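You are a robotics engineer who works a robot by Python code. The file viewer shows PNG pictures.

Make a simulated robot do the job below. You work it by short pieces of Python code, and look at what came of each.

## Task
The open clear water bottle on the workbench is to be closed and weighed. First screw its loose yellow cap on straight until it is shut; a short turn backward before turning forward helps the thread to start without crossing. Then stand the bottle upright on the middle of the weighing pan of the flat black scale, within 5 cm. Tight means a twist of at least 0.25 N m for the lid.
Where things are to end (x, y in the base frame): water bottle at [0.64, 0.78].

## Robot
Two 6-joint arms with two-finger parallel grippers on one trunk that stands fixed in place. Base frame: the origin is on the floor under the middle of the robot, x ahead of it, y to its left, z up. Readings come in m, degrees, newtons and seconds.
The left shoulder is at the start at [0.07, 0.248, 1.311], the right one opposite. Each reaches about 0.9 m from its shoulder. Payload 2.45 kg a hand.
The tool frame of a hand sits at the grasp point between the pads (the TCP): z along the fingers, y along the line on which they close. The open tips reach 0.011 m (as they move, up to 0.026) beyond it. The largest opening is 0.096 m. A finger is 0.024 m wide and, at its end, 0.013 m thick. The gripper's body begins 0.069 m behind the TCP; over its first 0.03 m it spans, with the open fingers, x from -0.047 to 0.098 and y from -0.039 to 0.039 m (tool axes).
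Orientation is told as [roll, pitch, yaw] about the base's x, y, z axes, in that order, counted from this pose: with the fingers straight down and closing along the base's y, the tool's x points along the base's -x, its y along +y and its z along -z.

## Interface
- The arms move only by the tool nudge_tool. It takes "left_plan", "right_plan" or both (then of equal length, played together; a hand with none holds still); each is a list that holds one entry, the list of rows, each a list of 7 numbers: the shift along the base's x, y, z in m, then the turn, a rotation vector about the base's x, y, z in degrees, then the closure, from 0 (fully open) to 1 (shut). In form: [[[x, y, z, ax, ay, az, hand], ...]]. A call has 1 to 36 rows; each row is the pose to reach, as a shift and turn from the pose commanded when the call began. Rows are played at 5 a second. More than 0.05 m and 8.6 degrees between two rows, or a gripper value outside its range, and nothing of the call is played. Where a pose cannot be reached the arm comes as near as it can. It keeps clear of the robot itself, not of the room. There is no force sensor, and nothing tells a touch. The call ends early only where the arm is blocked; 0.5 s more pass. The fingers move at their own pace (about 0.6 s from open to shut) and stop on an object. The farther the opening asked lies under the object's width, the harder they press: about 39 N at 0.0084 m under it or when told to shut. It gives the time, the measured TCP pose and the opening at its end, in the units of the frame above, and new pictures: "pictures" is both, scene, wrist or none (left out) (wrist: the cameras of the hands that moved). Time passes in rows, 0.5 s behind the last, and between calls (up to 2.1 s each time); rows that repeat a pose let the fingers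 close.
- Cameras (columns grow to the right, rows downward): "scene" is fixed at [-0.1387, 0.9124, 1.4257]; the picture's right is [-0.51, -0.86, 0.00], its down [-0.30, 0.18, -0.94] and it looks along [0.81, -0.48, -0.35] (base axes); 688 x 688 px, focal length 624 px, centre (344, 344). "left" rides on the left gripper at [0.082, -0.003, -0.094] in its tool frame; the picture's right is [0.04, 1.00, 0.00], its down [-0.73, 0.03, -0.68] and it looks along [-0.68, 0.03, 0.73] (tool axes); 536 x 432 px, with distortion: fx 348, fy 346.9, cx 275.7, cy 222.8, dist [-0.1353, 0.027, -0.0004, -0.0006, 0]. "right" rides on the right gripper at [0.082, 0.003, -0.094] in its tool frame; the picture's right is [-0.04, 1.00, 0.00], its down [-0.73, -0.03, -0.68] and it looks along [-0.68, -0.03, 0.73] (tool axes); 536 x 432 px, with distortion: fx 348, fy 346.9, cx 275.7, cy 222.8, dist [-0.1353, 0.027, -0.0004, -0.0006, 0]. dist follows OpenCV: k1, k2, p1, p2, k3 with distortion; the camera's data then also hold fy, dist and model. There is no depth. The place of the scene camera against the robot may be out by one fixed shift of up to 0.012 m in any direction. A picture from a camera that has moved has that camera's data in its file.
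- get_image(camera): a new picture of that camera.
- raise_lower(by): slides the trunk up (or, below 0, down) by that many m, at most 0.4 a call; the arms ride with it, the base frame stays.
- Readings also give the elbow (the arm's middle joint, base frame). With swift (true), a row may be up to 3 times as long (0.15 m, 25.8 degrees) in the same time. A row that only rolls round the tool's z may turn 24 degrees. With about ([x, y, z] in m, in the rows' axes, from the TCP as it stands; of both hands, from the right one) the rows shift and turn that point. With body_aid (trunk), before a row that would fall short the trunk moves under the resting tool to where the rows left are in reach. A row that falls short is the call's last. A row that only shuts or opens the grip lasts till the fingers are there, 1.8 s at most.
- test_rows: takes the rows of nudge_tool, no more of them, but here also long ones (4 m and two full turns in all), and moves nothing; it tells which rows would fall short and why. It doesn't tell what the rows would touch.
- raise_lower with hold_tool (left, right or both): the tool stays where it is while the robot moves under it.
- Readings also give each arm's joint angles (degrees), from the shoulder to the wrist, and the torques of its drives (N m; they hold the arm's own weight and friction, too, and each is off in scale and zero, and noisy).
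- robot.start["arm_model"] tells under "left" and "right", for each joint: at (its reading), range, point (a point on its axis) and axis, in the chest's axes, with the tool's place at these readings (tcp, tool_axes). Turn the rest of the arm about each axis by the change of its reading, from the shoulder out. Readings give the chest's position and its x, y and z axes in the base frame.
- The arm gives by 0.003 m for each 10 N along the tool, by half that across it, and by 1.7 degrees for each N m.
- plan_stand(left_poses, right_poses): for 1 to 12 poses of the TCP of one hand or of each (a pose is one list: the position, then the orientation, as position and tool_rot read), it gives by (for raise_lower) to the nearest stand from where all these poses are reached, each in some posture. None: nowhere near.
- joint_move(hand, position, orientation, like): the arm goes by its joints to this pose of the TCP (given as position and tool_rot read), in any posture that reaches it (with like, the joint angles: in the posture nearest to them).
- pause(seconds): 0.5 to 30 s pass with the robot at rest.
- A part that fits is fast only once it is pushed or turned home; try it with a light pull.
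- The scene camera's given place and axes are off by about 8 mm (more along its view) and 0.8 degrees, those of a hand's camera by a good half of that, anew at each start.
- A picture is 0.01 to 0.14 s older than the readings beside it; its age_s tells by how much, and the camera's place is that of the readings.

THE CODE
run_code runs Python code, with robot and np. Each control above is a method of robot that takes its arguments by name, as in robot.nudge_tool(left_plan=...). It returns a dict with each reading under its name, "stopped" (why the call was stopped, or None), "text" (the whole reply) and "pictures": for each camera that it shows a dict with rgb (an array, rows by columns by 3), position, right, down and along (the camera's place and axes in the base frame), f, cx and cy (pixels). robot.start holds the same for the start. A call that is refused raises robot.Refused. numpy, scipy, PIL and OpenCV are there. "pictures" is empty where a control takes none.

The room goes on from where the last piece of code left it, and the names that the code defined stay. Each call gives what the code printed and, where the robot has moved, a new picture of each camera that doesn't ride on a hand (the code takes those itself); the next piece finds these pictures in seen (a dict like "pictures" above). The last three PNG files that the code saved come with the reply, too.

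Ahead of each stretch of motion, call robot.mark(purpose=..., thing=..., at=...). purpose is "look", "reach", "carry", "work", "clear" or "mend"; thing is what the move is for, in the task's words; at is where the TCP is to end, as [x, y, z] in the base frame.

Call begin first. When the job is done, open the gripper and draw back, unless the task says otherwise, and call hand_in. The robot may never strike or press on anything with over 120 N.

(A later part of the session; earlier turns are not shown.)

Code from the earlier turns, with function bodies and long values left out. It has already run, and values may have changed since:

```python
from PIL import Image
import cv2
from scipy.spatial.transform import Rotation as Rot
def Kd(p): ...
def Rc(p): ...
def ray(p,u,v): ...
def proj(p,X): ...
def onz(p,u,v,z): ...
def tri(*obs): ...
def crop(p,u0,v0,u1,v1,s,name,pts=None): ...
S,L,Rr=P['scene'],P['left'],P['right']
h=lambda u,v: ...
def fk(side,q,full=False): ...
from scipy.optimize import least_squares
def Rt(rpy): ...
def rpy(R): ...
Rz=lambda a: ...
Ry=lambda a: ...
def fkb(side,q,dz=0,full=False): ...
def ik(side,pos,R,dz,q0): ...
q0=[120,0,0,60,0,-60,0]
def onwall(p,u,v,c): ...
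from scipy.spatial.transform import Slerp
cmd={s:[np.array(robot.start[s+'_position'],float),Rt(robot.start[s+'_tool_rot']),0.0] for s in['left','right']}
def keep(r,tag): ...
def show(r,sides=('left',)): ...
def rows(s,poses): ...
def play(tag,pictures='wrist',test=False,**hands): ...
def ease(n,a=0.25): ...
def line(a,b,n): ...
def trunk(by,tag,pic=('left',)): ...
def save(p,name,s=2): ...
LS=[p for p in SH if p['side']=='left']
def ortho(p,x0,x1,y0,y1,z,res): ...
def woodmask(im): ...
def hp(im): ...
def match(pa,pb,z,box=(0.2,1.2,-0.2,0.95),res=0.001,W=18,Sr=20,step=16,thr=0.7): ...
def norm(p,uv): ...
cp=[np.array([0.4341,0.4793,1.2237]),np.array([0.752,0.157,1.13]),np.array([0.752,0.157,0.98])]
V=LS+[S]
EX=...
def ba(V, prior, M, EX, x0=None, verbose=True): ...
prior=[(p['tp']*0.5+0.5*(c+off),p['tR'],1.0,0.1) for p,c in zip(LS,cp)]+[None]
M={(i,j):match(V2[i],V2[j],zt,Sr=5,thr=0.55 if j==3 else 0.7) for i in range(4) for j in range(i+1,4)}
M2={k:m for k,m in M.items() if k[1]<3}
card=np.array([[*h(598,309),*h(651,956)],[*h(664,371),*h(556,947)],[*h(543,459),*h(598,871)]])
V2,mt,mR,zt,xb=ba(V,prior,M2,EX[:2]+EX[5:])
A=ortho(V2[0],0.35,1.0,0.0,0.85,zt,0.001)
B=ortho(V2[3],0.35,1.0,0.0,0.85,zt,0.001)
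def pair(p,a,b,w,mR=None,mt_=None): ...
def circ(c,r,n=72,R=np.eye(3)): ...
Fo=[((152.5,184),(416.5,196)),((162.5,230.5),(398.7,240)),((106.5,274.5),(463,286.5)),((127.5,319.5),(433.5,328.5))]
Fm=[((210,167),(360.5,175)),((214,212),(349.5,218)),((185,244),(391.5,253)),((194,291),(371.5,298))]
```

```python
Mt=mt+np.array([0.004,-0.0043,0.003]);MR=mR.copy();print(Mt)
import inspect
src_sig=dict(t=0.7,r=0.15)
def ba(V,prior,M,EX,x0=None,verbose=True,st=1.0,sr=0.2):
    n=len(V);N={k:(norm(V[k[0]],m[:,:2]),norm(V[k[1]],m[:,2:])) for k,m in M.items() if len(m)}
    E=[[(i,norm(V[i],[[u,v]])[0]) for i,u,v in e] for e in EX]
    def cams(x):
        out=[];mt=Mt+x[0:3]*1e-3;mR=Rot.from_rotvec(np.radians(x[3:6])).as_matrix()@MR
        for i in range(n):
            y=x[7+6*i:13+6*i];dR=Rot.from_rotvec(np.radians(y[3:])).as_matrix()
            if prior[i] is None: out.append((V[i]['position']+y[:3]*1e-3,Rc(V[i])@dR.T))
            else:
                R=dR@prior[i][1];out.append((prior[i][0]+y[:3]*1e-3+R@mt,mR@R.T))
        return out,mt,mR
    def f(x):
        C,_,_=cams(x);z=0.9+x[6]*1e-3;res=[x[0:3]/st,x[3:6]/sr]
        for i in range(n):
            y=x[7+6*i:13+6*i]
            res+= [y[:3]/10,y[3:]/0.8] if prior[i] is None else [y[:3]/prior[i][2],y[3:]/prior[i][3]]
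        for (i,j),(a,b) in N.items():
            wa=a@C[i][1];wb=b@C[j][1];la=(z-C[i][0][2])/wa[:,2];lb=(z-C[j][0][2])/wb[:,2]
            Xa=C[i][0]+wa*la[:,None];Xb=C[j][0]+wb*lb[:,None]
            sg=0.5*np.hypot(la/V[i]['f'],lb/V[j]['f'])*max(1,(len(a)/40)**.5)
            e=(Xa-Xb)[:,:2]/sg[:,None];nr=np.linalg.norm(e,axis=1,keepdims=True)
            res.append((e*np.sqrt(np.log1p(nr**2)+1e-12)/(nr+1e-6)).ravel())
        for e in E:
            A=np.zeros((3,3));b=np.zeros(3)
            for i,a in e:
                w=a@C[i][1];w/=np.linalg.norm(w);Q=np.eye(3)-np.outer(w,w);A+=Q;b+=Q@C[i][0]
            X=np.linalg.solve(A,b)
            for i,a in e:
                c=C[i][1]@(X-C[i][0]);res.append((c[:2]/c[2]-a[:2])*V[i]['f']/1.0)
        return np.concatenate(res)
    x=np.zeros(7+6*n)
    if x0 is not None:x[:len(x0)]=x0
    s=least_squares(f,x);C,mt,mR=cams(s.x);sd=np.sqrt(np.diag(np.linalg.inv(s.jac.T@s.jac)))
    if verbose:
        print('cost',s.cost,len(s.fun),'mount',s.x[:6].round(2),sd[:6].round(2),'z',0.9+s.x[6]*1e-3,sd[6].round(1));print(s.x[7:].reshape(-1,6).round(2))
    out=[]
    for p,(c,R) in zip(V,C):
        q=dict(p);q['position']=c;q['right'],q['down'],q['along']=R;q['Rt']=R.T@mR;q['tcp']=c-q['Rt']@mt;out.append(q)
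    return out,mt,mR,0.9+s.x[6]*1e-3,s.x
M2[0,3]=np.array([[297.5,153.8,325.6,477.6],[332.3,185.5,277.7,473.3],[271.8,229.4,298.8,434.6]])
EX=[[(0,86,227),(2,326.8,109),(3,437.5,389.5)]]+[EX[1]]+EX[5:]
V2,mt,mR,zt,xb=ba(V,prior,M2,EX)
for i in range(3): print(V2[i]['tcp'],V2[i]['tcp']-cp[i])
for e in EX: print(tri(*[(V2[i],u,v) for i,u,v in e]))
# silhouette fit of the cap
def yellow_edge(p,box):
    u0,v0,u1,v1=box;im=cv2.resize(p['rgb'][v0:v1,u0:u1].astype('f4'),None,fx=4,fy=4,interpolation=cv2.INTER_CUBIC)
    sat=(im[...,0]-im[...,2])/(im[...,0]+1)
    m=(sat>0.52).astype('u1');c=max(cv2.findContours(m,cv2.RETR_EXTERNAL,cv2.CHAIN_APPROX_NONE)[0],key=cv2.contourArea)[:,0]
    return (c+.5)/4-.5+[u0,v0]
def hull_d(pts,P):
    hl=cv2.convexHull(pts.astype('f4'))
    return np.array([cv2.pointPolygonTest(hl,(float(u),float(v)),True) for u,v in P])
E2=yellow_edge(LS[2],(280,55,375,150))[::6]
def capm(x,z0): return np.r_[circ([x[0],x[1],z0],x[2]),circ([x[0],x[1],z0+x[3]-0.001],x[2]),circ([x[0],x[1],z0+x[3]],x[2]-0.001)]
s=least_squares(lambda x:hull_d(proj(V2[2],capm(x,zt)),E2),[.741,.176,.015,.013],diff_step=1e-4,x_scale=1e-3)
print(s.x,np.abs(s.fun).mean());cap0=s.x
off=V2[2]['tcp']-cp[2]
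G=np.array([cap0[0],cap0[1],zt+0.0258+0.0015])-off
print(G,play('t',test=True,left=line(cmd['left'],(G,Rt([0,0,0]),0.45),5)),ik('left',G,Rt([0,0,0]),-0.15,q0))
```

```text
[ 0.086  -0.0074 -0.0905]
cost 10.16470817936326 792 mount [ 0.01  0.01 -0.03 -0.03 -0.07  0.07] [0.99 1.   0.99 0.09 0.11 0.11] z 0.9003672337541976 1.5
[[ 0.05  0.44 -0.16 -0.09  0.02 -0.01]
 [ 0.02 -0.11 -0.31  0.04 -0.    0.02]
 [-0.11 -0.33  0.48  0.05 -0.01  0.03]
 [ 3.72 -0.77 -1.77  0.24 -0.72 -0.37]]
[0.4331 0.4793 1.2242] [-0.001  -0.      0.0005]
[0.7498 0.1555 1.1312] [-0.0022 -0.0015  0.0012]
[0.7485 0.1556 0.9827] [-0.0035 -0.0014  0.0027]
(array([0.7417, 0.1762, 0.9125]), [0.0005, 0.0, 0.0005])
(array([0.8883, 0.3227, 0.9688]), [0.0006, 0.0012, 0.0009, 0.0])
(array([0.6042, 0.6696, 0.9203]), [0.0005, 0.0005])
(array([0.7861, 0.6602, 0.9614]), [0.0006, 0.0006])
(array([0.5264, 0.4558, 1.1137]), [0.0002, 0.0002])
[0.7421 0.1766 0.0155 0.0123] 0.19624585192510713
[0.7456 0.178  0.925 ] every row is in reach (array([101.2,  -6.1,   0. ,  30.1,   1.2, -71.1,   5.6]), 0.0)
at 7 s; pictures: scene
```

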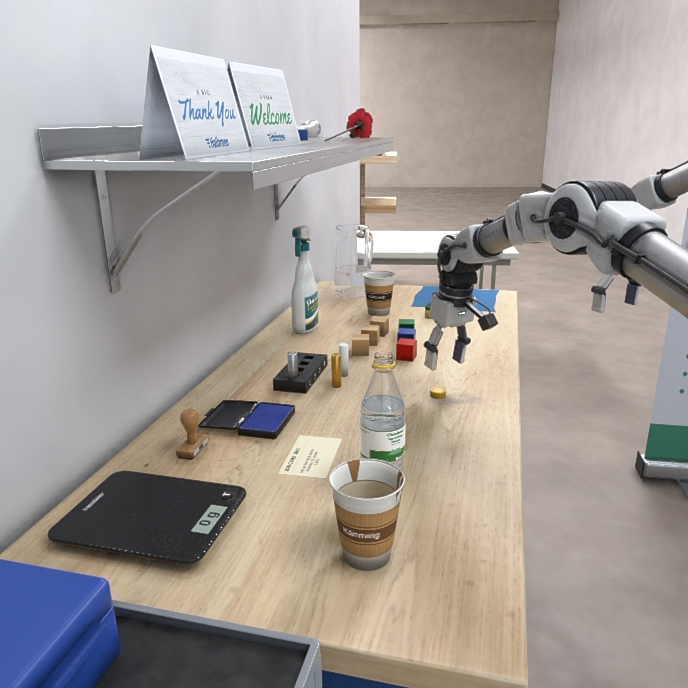

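```python
def curve(a,b,n,lead=0.65):
    # sideways shift and turn finish early, so that the end is a straight approach along z
    sl=Slerp([0,1],Rot.from_matrix([a[1],b[1]]));out=[]
    for t in ease(n,0.3):
        u=min(1,t/lead);u=1-(1-u)**2
        p=a[0]+(np.array(b[0])-a[0])*np.array([u,u,t]);out.append((p,sl(min(u,1)).as_matrix(),a[2]+(b[2]-a[2])*u))
    return out
robot.mark(purpose='reach',thing='yellow cap',at=[0.742,0.177,0.928])
r=play('at cap',left=curve(cmd['left'],(G+[0,0,0.001],Rt([0,0,0]),0.5),7))
def addview(p,sp=1.0):
    global V,prior,V2,mt,mR,zt,xb
    c=cmd['left'][0]+off
    tp=(p['tp']+p['position']-p['tR']@np.array([0.0815,-0.003,-0.0935]))/2
    V.append(p);prior.append((0.5*tp+0.5*c,p['tR'],sp,0.1))
    q=dict(p);R=p['tR'];q['position']=prior[-1][0]+R@mt;q['right'],q['down'],q['along']=mR@R.T
    return q
def toolcam(p):
    q=dict(p);q['position']=mt;q['right'],q['down'],q['along']=mR;return q
p=r['pictures']['left'];save(p,'a.png')
T=toolcam(p)
Ec=yellow_edge(p,(220,100,350,230))[::8]
def capt(x,rad=0.0155,hh=0.0123,R=np.eye(3)): # in tool frame: x = centre of the cap's open end
    zz=R[:,2];c=np.array(x[:3])
    return np.r_[circ(c,rad,R=R),circ(c-zz*(hh-0.001),rad,R=R),circ(c-zz*hh,rad-0.001,R=R)]
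s=least_squares(lambda x:hull_d(proj(T,capt(x*1e-3)),Ec),[1,1,28.],diff_step=1e-2);print(s.x,np.abs(s.fun).mean())
crop(p,190,110,380,260,6,'b.png',proj(T,capt(s.x*1e-3)))
```

```text
t 8.6 stopped None chest [0.0063, 0.0009, 1.1613]
left [0.7441, 0.1775, 0.9265] [-0.1, -0.1, 0.1] 0.0481 q [104.4, -6.3, 0.0, 36.4, 1.7, -67.5, 5.5] tau [20.46, 0.19, -0.94, -6.44, -0.04, 0.12, 0.17]
  err mm [-1.5 -0.5  0.5] deg [-0.1 -0.1  0.1]
[ 1.3457 -0.2162 27.3897] 0.33481406056628316
at 9 s; pictures: scene, a.png, b.png
```

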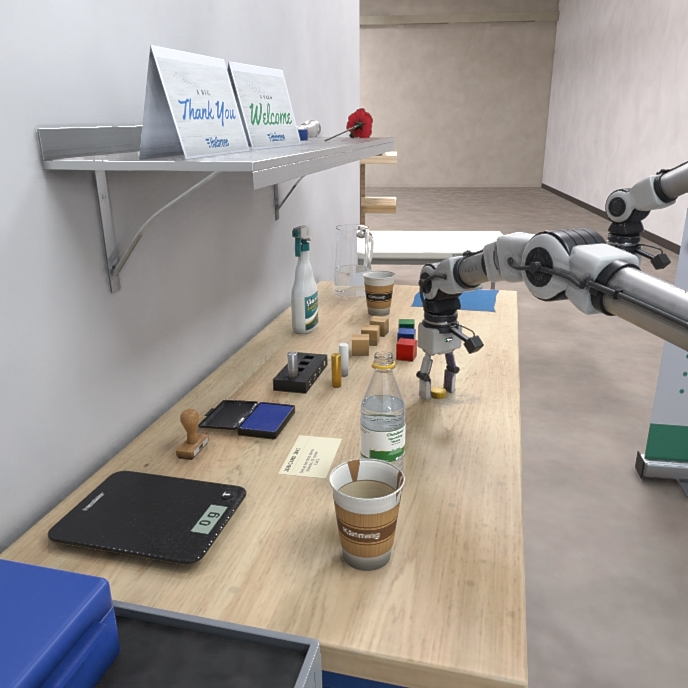

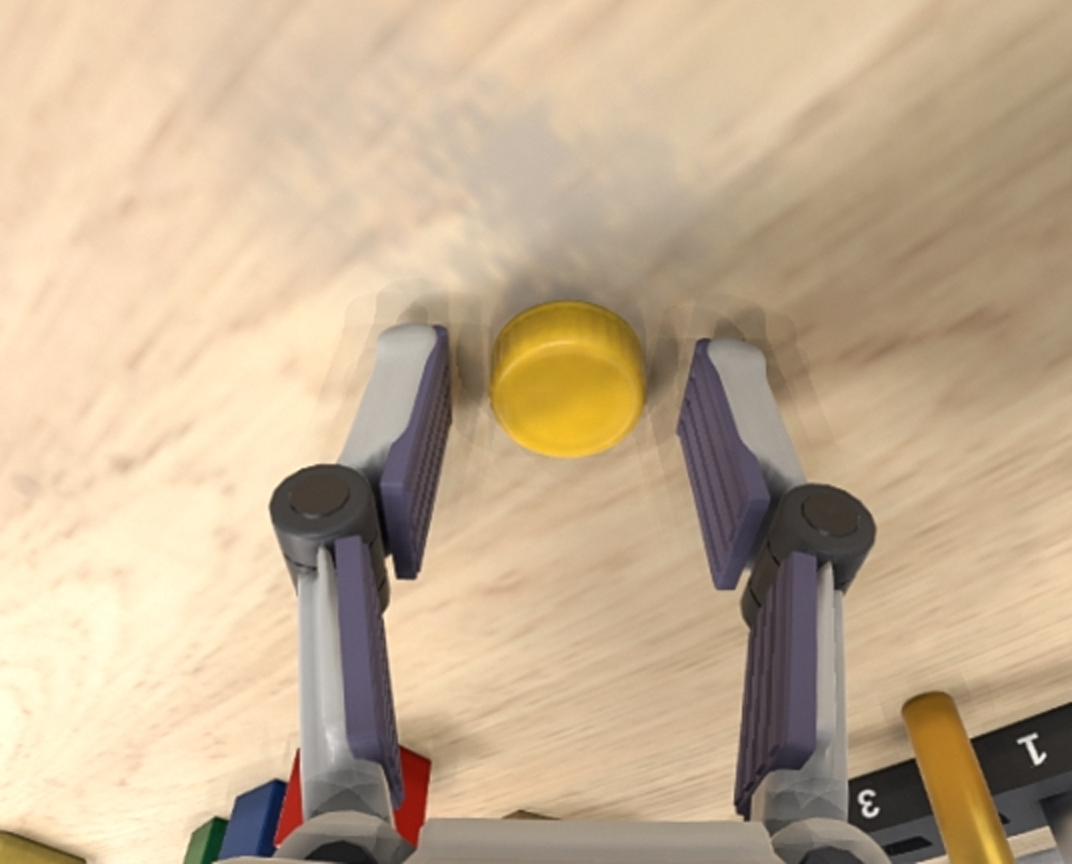

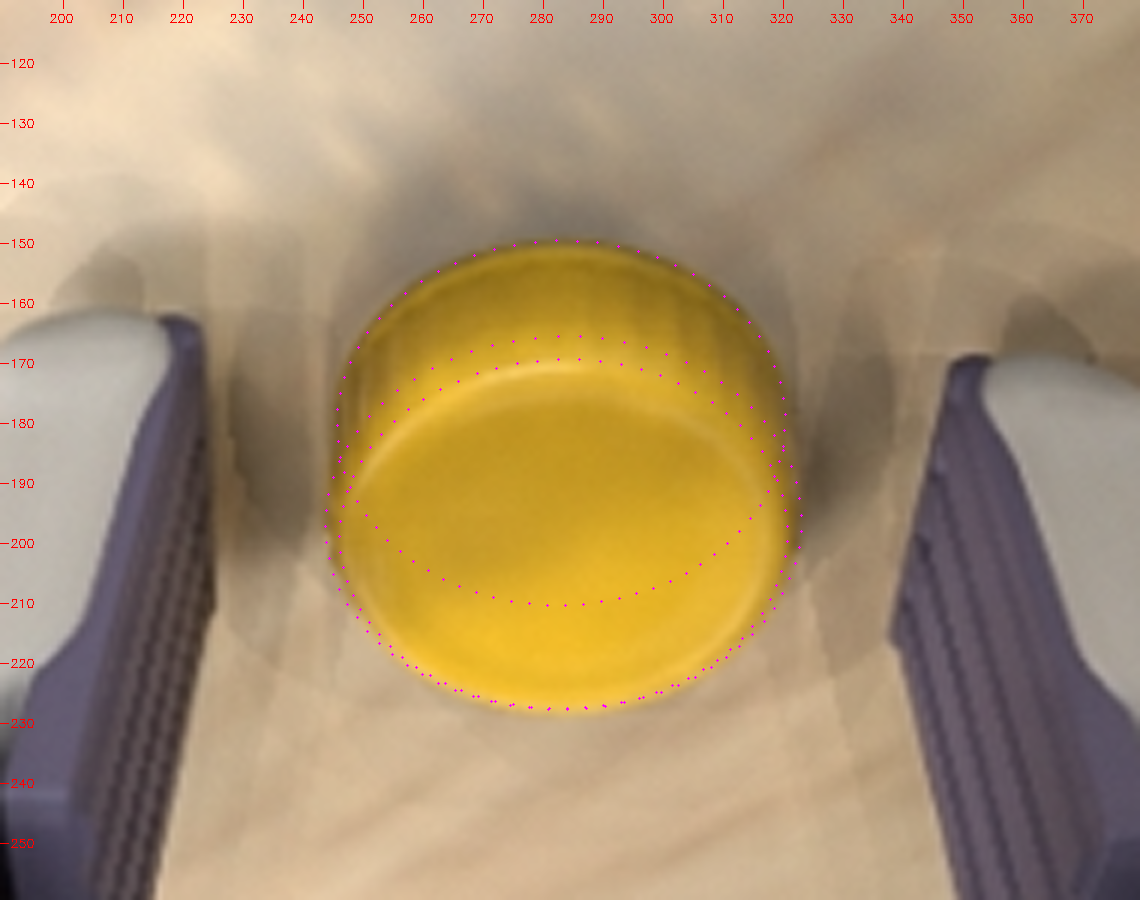

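```python
Gp=cmd['left'][0]+[-0.0011,-0.0002,0]
r=play('grip cap',left=[(Gp,Rt([0,0,0]),0.6),(Gp,Rt([0,0,0]),0.77)])
p=r['pictures']['left'];T=toolcam(p)
Ec=yellow_edge(p,(220,100,350,240))[::8]
s=least_squares(lambda x:hull_d(proj(T,capt(x*1e-3)),Ec),[1,1,28.],diff_step=1e-2,loss='soft_l1',f_scale=0.3);print(s.x,np.abs(s.fun).mean())
crop(p,190,110,380,310,6,'b.png',proj(T,capt(s.x*1e-3)))
```

```text
t 9.3 stopped None chest [0.0061, 0.0009, 1.1613]
left [0.7425, 0.1773, 0.9283] [-0.1, 0.0, 0.1] 0.0308 q [104.8, -6.4, 0.0, 37.2, 1.7, -67.2, 5.6] tau [19.79, 0.99, -0.81, -6.85, 0.0, 0.09, 0.15]
  err mm [-2.  -0.5  2.3] deg [-0.1 -0.   0.1]
[ 0.7114  0.0863 27.6807] 0.40401714692087426
at 9 s; pictures: scene, b.png
```

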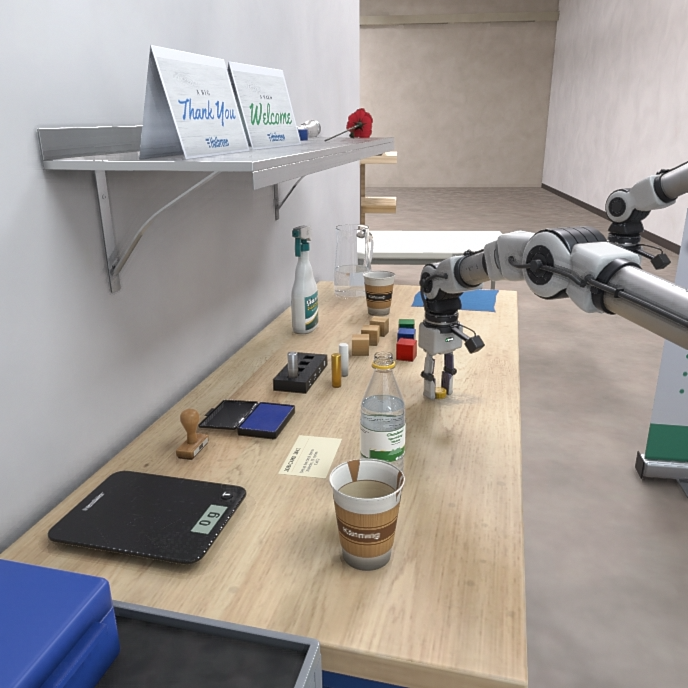

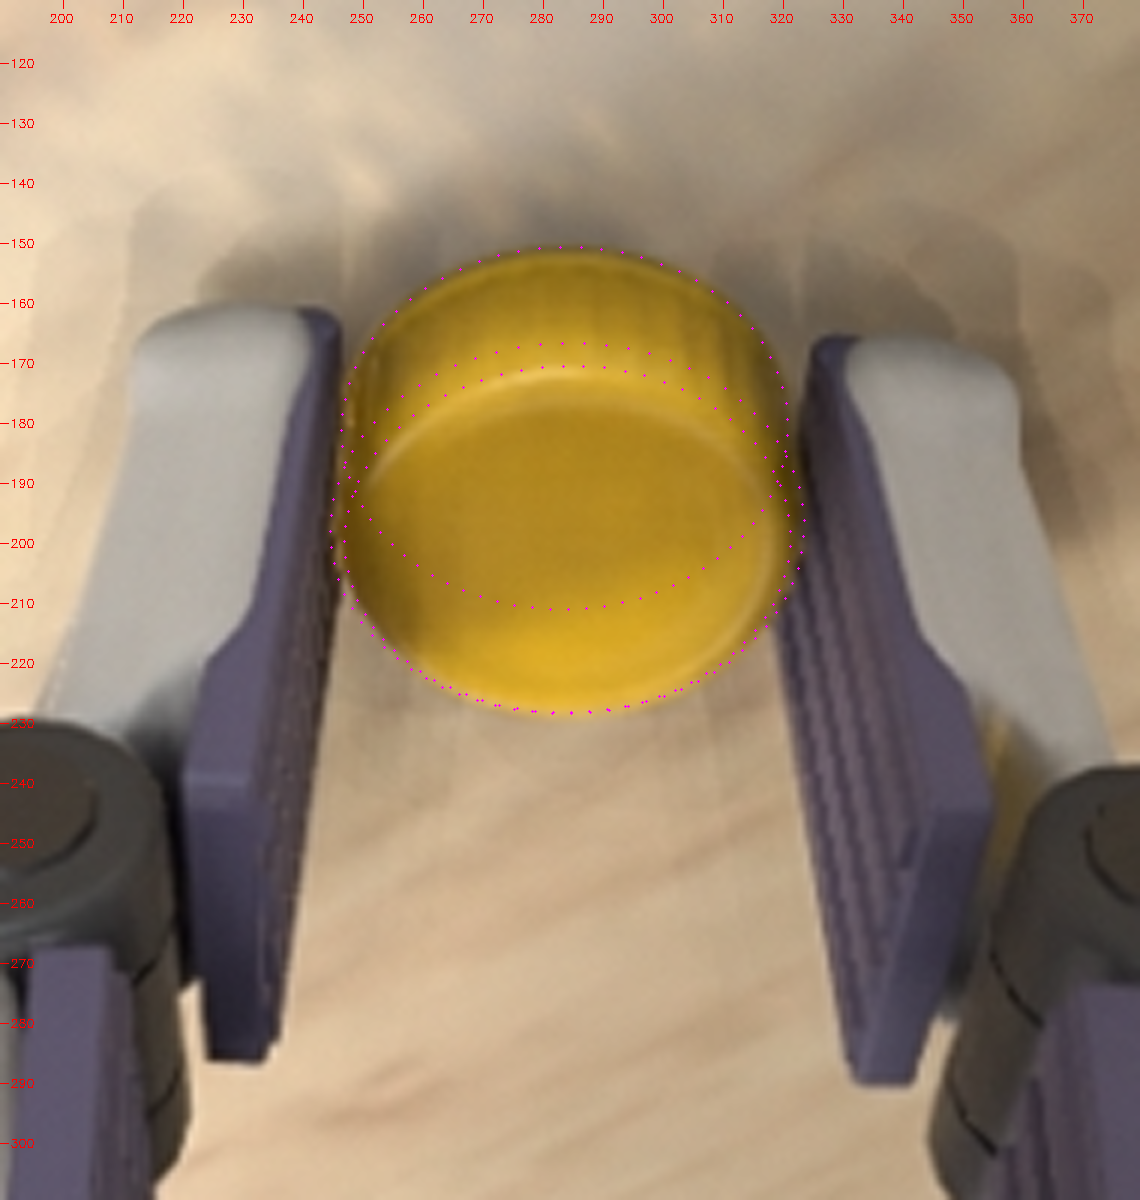

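```python
SC=V2[3]
for n,s_ in [('edge near',(1055,1370)),('edge far',(1033,582)),('back far',(637,564)),('back near',(0,1112))]:
    X=onz(SC,*h(*s_),zt);print(n,X,X[0]+X[1])
for c in [1.58,1.60,1.63]:
    b=onwall(SC,*h(88,325),c);o,w=ray(SC,*h(505,325));n=np.array([1,-1,0]);f_=o+w*(b@n-o@n)/(w@n)
    print('shelf back',b,'front',f_,f_[0]+f_[1],'lip',onwall(SC,*h(510,378),f_[0]+f_[1]))
B0=np.array([0.5264,0.4558,1.1137])
off=np.array([-0.002,-0.0008,0.0015])
a=cmd['left'];H=B0+[0,0,0.0275+0.038]-off;yaw0=118
def carry(a,b,yaw_a,yaw_b,n,g):
    out=[]
    for t in ease(n,0.2):
        uz=1-(1-min(1,t/0.8))**2;ux=t*t*(3-2*t)*0.6+0.4*t*t
        out.append((np.array([*(a[:2]+(b[:2]-a[:2])*ux),a[2]+(b[2]-a[2])*uz]),Rt([0,0,yaw_a+(yaw_b-yaw_a)*t]),g))
    return out
ps=carry(a[0],H,0,yaw0,18,0.77)
q=r['left_joint angles']
for P_,R_,_ in ps:
    q,e=ik('left',P_,R_,-0.15,q);pts=fkb('left',q,-0.15,True)[2]
    seg=np.r_[np.linspace(pts[1],pts[3],10),np.linspace(pts[3],pts[5],10)]
    print(P_,q,e,'arm-mouth',np.linalg.norm(seg-B0,axis=1).min().round(3),'elbow',pts[3].round(2))
print(np.linalg.norm(np.diff([a[0]]+[x[0] for x in ps],axis=0),axis=1).max(),play('t',test=True,left=ps))
```

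```text
edge near [0.168  0.5274 0.9004] 0.6953469876343188
edge far [ 1.2209 -0.5287  0.9004] 0.6921795405445436
back far [ 1.6632 -0.0598  0.9004] 1.603417438612702
back near [0.6559 0.9563 0.9004] 1.6122512222154444
shelf back [0.7639 0.8161 1.3725] front [0.5645 0.6167 1.3743] 1.1812556244377264 lip [0.5666 0.6146 1.344 ]
shelf back [0.7863 0.8137 1.3712] front [0.582  0.6094 1.3731] 1.1913285774475346 lip [0.5841 0.6072 1.342 ]
shelf back [0.8199 0.8101 1.3693] front [0.6081 0.5984 1.3712] 1.2064380069622465 lip [0.6103 0.5961 1.339 ]
[0.7445 0.1778 0.9323] [102.4  -6.1   0.   31.4   1.4 -71.    6.7] 0.0 arm-mouth 0.268 elbow [0.44 0.21 1.21]
[0.7438 0.1787 0.9502] [104.4  -6.1   0.   32.4   1.6 -71.9  10. ] 0.0 arm-mouth 0.272 elbow [0.44 0.21 1.22]
[0.741  0.1823 0.9784] [107.8  -5.8   0.   34.7   1.9 -73.1  15.4] 0.0 arm-mouth 0.279 elbow [0.44 0.21 1.25]
[0.7342 0.1911 1.0138] [112.7  -5.1   0.   38.7   2.  -73.9  22.4] 0.0 arm-mouth 0.288 elbow [0.43 0.21 1.28]
[0.7236 0.2047 1.0471] [117.8  -4.    0.   43.5   1.9 -74.3  29.4] 0.0 arm-mouth 0.297 elbow [0.42 0.22 1.31]
[0.7102 0.2221 1.0767] [122.8  -2.5   0.   48.6   1.4 -74.2  36.3] 0.0 arm-mouth 0.304 elbow [0.4  0.23 1.34]
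[0.6944 0.2425 1.1025] [127.6  -0.5   0.   53.7   0.3 -73.9  43.1] 0.0 arm-mouth 0.308 elbow [0.39 0.24 1.37]
[0.6767 0.2653 1.1245] [132.1   1.8   0.   58.6  -1.2 -73.5  50. ] 0.0 arm-mouth 0.309 elbow [0.37 0.26 1.39]
[0.6577 0.2899 1.1427] [136.3   4.4   0.   63.3  -3.3 -73.   57.1] 0.0 arm-mouth 0.307 elbow [0.35 0.28 1.41]
[0.6378 0.3155 1.1571] [140.3   7.4   0.   67.6  -6.  -72.6  64.4] 0.0 arm-mouth 0.304 elbow [0.33 0.3  1.43]
[0.6176 0.3415 1.1677] [143.9  10.7   0.   71.5  -9.1 -72.1  72. ] 0.0 arm-mouth 0.298 elbow [0.31 0.32 1.44]
[0.5977 0.3672 1.1745] [147.1  14.2   0.   75.  -12.5 -71.7  79.9] 0.0 arm-mouth 0.29 elbow [0.29 0.34 1.45]
[0.5785 0.392  1.1775] [150.1  17.9   0.   78.2 -16.3 -71.4  88.2] 0.0 arm-mouth 0.283 elbow [0.28 0.36 1.46]
[0.5606 0.4151 1.1777] [152.7  21.5   0.   81.  -20.2 -71.2  96.7] 0.0 arm-mouth 0.276 elbow [0.26 0.39 1.46]
[0.5452 0.4349 1.1777] [155.   24.9   0.   83.  -23.7 -71.4 104.8] 0.0 arm-mouth 0.272 elbow [0.24 0.41 1.46]
[0.5353 0.4476 1.1777] [156.5  27.1   0.   84.1 -26.1 -71.8 110.7] 0.0 arm-mouth 0.271 elbow [0.23 0.42 1.46]
[0.53   0.4545 1.1777] [157.3  28.3   0.   84.6 -27.4 -72.  114.2] 0.0 arm-mouth 0.271 elbow [0.23 0.43 1.45]
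[0.5284 0.4566 1.1777] [157.5  28.7   0.   84.8 -27.8 -72.1 115.4] 0.0 arm-mouth 0.27 elbow [0.22 0.43 1.45]
0.03753948879032833 every row is in reach
at 9 s; pictures: scene
```

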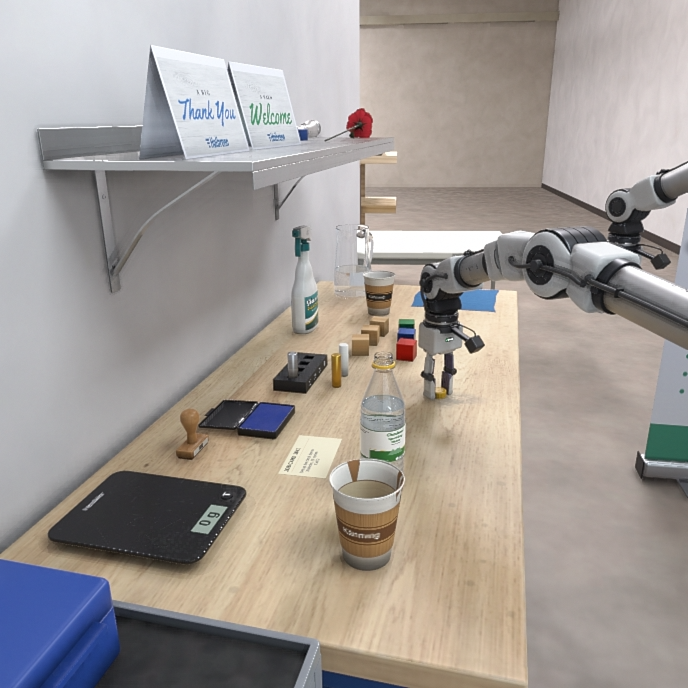

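```python
robot.mark(purpose='carry',thing='yellow cap',at=[0.526,0.456,1.138])
r=play('over bottle',left=ps)
p=r['pictures']['left'];save(p,'a.png')
T=toolcam(p);crop(p,200,70,370,240,7,'b.png',proj(T,capt([0.0006,0.0001,0.0275])))
```

```text
t 14.0 stopped None chest [0.0053, 0.0018, 1.1622]
left [0.5259, 0.4555, 1.1784] [-0.2, -0.1, 117.9] 0.0308 q [159.0, 28.9, 0.0, 86.8, -28.6, -71.5, 116.4] tau [11.09, -6.39, -0.45, -6.07, -0.07, 0.08, 0.14]
  err mm [-2.5 -1.1  0.7] deg [ 0.18 -0.13 -0.1 ]
at 14 s; pictures: scene, a.png, b.png
```

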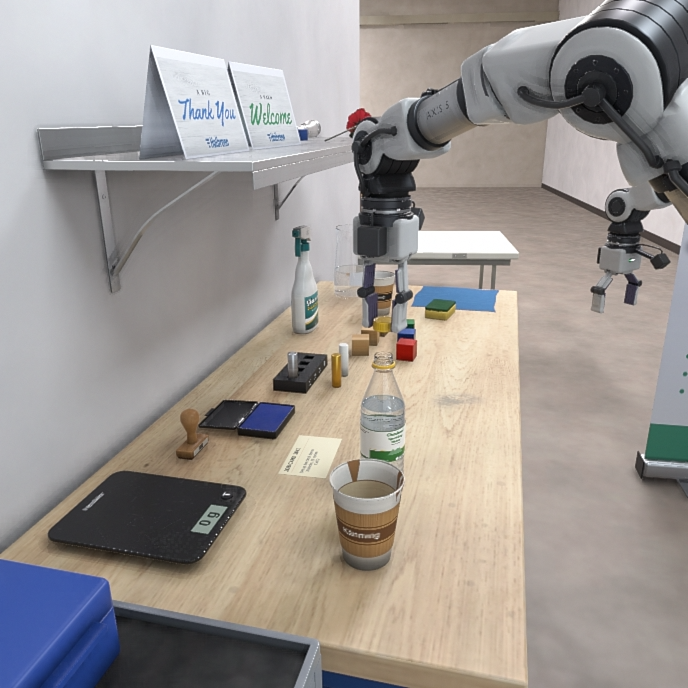

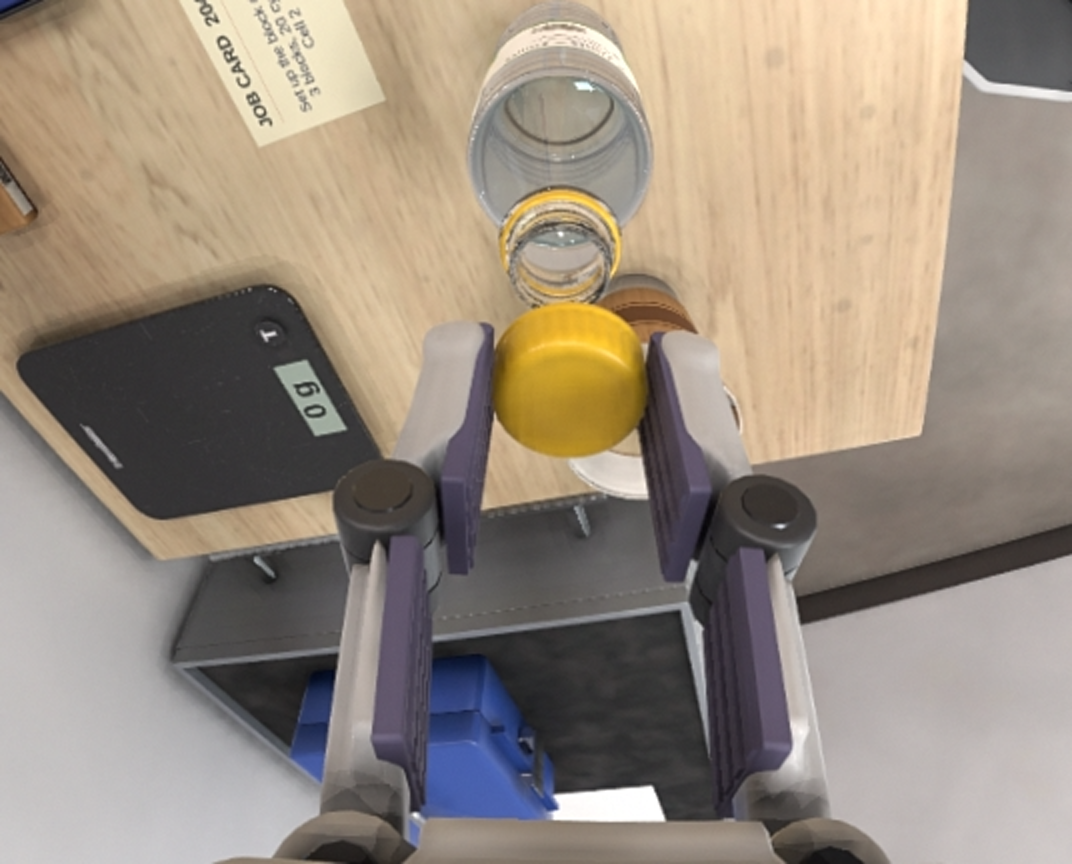

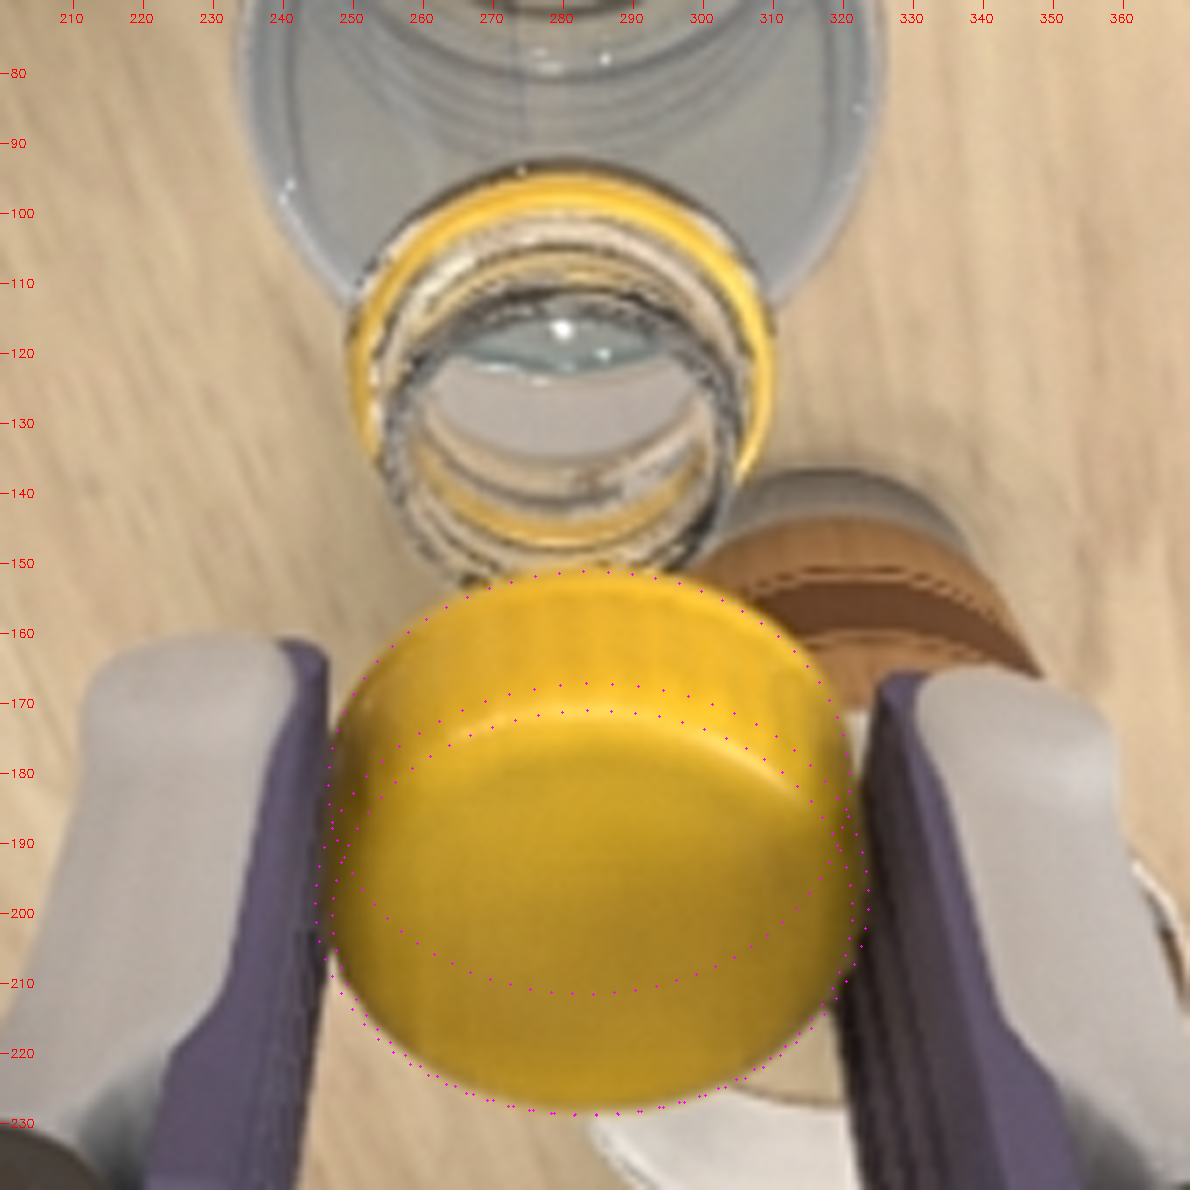

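```python
q4=addview(p)   # V[4]
q4['rgb']=p['rgb']
m=match(V2[0],q4,zt,Sr=8,thr=0.7);print(len(m))
M2[0,4]=np.r_[m]
M2[3,4]=np.array([[325.6,477.6,*h(385,99)],[277.7,473.3,*h(258,147)]])
EX[2]=EX[2]+[(4,*h(268,332))]
EX[4]=EX[4]+[(4,279.3,133.5)]
V2,mt,mR,zt,xb=ba(V,prior,M2,EX,xb)
for e in EX: print(tri(*[(V2[i],u,v) for i,u,v in e]))
print(V2[4]['tcp'],V2[4]['tcp']-cmd['left'][0],rpy(V2[4]['Rt']))
Bm=tri(*[(V2[i],u,v) for i,u,v in EX[4]])[0]
def neck(B): return np.r_[circ(B,0.0126,40),circ(B-[0,0,0.0125],0.0157,40),circ(B-[0,0,0.0155],0.0157,40)]
crop(V2[4],235,80,325,165,11,'a.png',proj(V2[4],neck(Bm)))
crop(V2[0],210,180,280,240,14,'b.png',proj(V2[0],neck(Bm)))
sc=dict(V2[3]);sc['rgb']=seen['scene']['rgb']
capw=V2[4]['tcp']+capt([0.0006,0.0001,0.0275])[::3]@V2[4]['Rt'].T
crop(sc,350,300,420,380,13,'c.png',proj(sc,np.r_[neck(Bm),capw]))
```

```text
83
cost 12.422186450610923 972 mount [-0.37 -0.04 -0.07 -0.03 -0.08  0.07] [0.65 0.63 0.99 0.08 0.11 0.1 ] z 0.9002971772565656 1.4
[[ 0.2   0.35 -0.31 -0.09  0.02 -0.02]
 [ 0.06 -0.15 -0.52  0.04  0.    0.01]
 [-0.1  -0.35  0.3   0.05 -0.01  0.02]
 [ 5.91 -0.89 -5.66  0.26 -0.88 -0.46]
 [-0.21  0.16  0.59 -0.01  0.    0.03]]
(array([0.7423, 0.1762, 0.9121]), [0.0005, 0.0001, 0.0005])
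(array([0.8885, 0.3225, 0.9688]), [0.0007, 0.0011, 0.0009, 0.0001])
(array([0.6052, 0.6692, 0.9197]), [0.0008, 0.0004, 0.0005])
(array([0.7858, 0.6597, 0.9619]), [0.0006, 0.0006])
(array([0.5284, 0.455 , 1.1117]), [0.0004, 0.0002, 0.0003])
[0.5259 0.4554 1.1795] [-0.0025 -0.0012  0.0018] [ -0.1956  -0.0965 117.9269]
at 14 s; pictures: a.png, b.png, c.png
```

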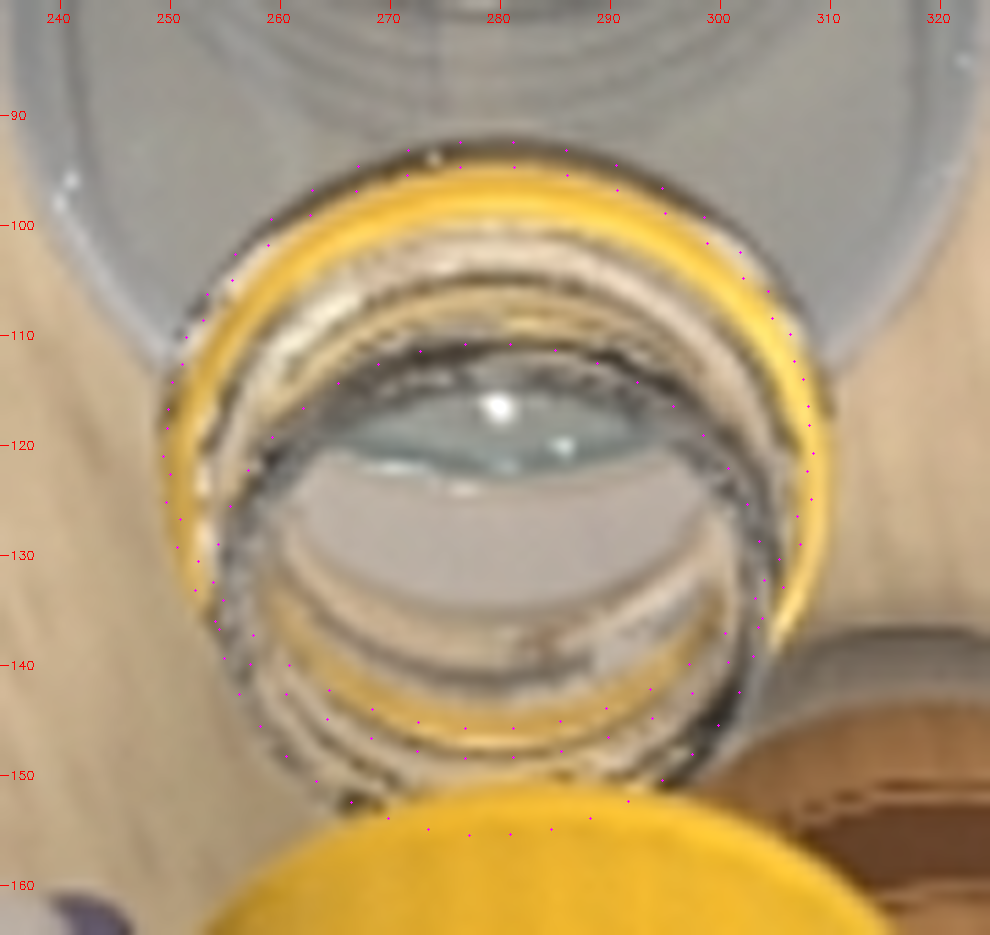

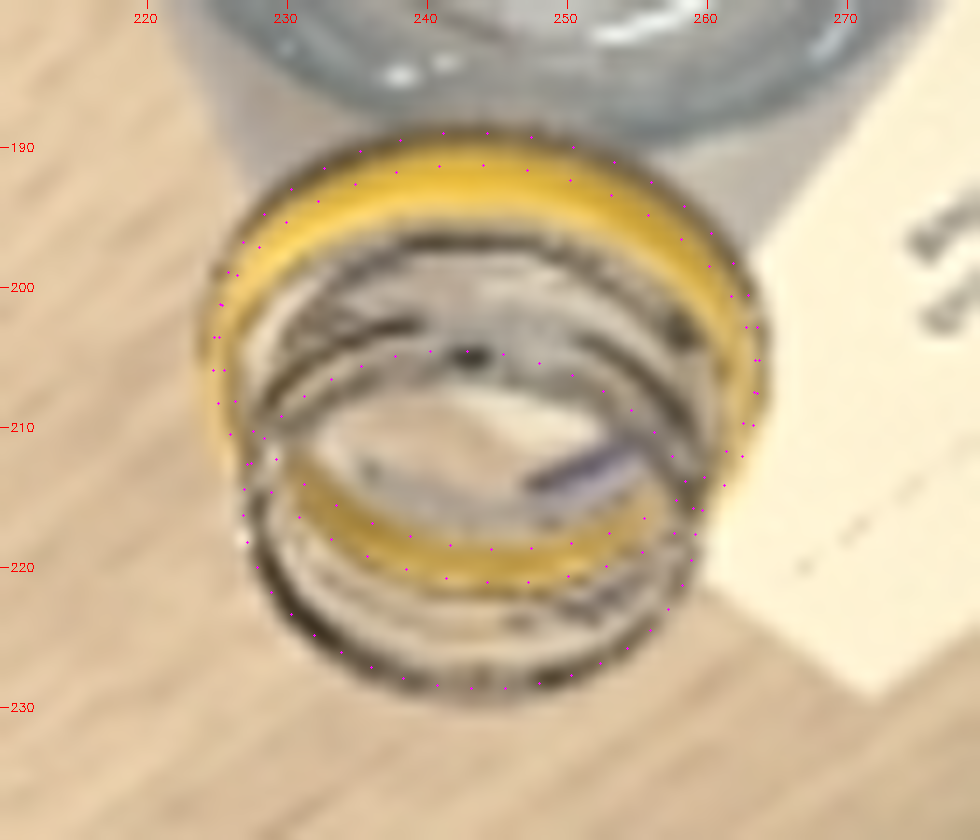

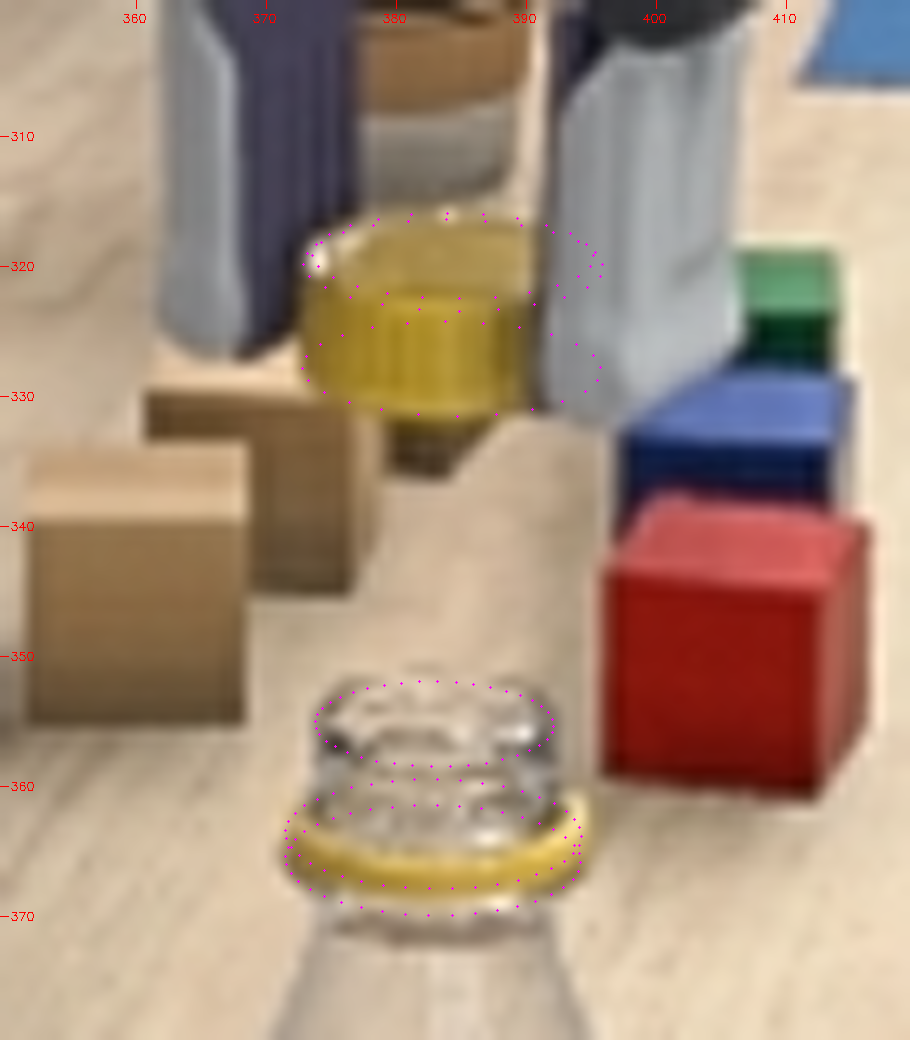

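```python
off=V2[4]['tcp']-cmd['left'][0]
cT=np.array([0.00025,0.0001,0.0275])
Bm=np.array([0.5284,0.4550,1.1120])
def capped(yaw,depth,g=0.77,dxy=(0,0)):
    R=Rt([0,0,yaw]);return (Bm+[dxy[0],dxy[1],-depth]-R@cT-off,R,g)
a=cmd['left'];b=capped(118,0.005)
ps=[]
for t,u in zip([0.15,0.42,0.66,0.82,0.91,0.97,1.0],[0.5,0.9,1,1,1,1,1]):
    ps.append((a[0]+(b[0]-a[0])*[u,u,t],b[1],0.77))
r=play('cap on',left=ps)
p=r['pictures']['left'];T=toolcam(p)
def locate(p,ref=4,Sr=6):
    # camera pose of a new left picture from the wood grain, against the calibrated views
    q=dict(p);R=cmd['left'][1];q['position']=cmd['left'][0]+off+R@mt;q['right'],q['down'],q['along']=mR@R.T
    Xs=[];Us=[]
    for k in ([0,ref] if np.isscalar(ref) else ref):
        m=match(V2[k],q,zt,Sr=Sr,thr=0.7,step=12,box=(0.2,0.95,0.05,0.95))
        Xs+=[onz(V2[k],u,v,zt) for u,v in m[:,:2]];Us+=list(m[:,2:])
    Xs=np.array(Xs);Us=np.array(Us)
    def mk(x):
        Rn=Rot.from_rotvec(np.radians(x[3:])).as_matrix()@R;w=dict(q);w['tcp']=cmd['left'][0]+off+x[:3]*1e-3;w['Rt']=Rn
        w['position']=w['tcp']+Rn@mt;w['right'],w['down'],w['along']=mR@Rn.T;return w
    rr=np.degrees(Rot.from_matrix(p['tR']@R.T).as_rotvec())
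    s=least_squares(lambda x:np.r_[(proj(mk(x),Xs)-Us).ravel()/0.8,x[:3]/5,(x[3:]-rr)/0.15],np.zeros(6),loss='soft_l1')
    print('located',len(Xs),'dev mm/deg',s.x.round(2),'rms',np.sqrt(np.median(s.fun[:-6]**2))*0.8)
    return mk(s.x)
W=locate(p)
crop(p,220,110,350,240,9,'a.png',proj(W,neck(Bm)[40:]))
crop(seen['scene'],350,320,420,400,13,'b.png')
```

```text
t 15.8 stopped None chest [0.0053, 0.0021, 1.1622]
left [0.53, 0.4563, 1.1331] [-0.1, -0.1, 117.9] 0.0308 q [156.3, 30.6, 0.0, 90.6, -30.9, -65.6, 118.3] tau [10.86, -6.29, -1.1, -6.41, -0.05, 0.11, 0.11]
  err mm [-0.8 -0.2  0.4] deg [ 0.14 -0.04 -0.1 ]
located 436 dev mm/deg [ 0.34  0.11  0.26  0.17 -0.11 -0.08] rms 0.04000778533345728
at 16 s; pictures: scene, a.png, b.png
```

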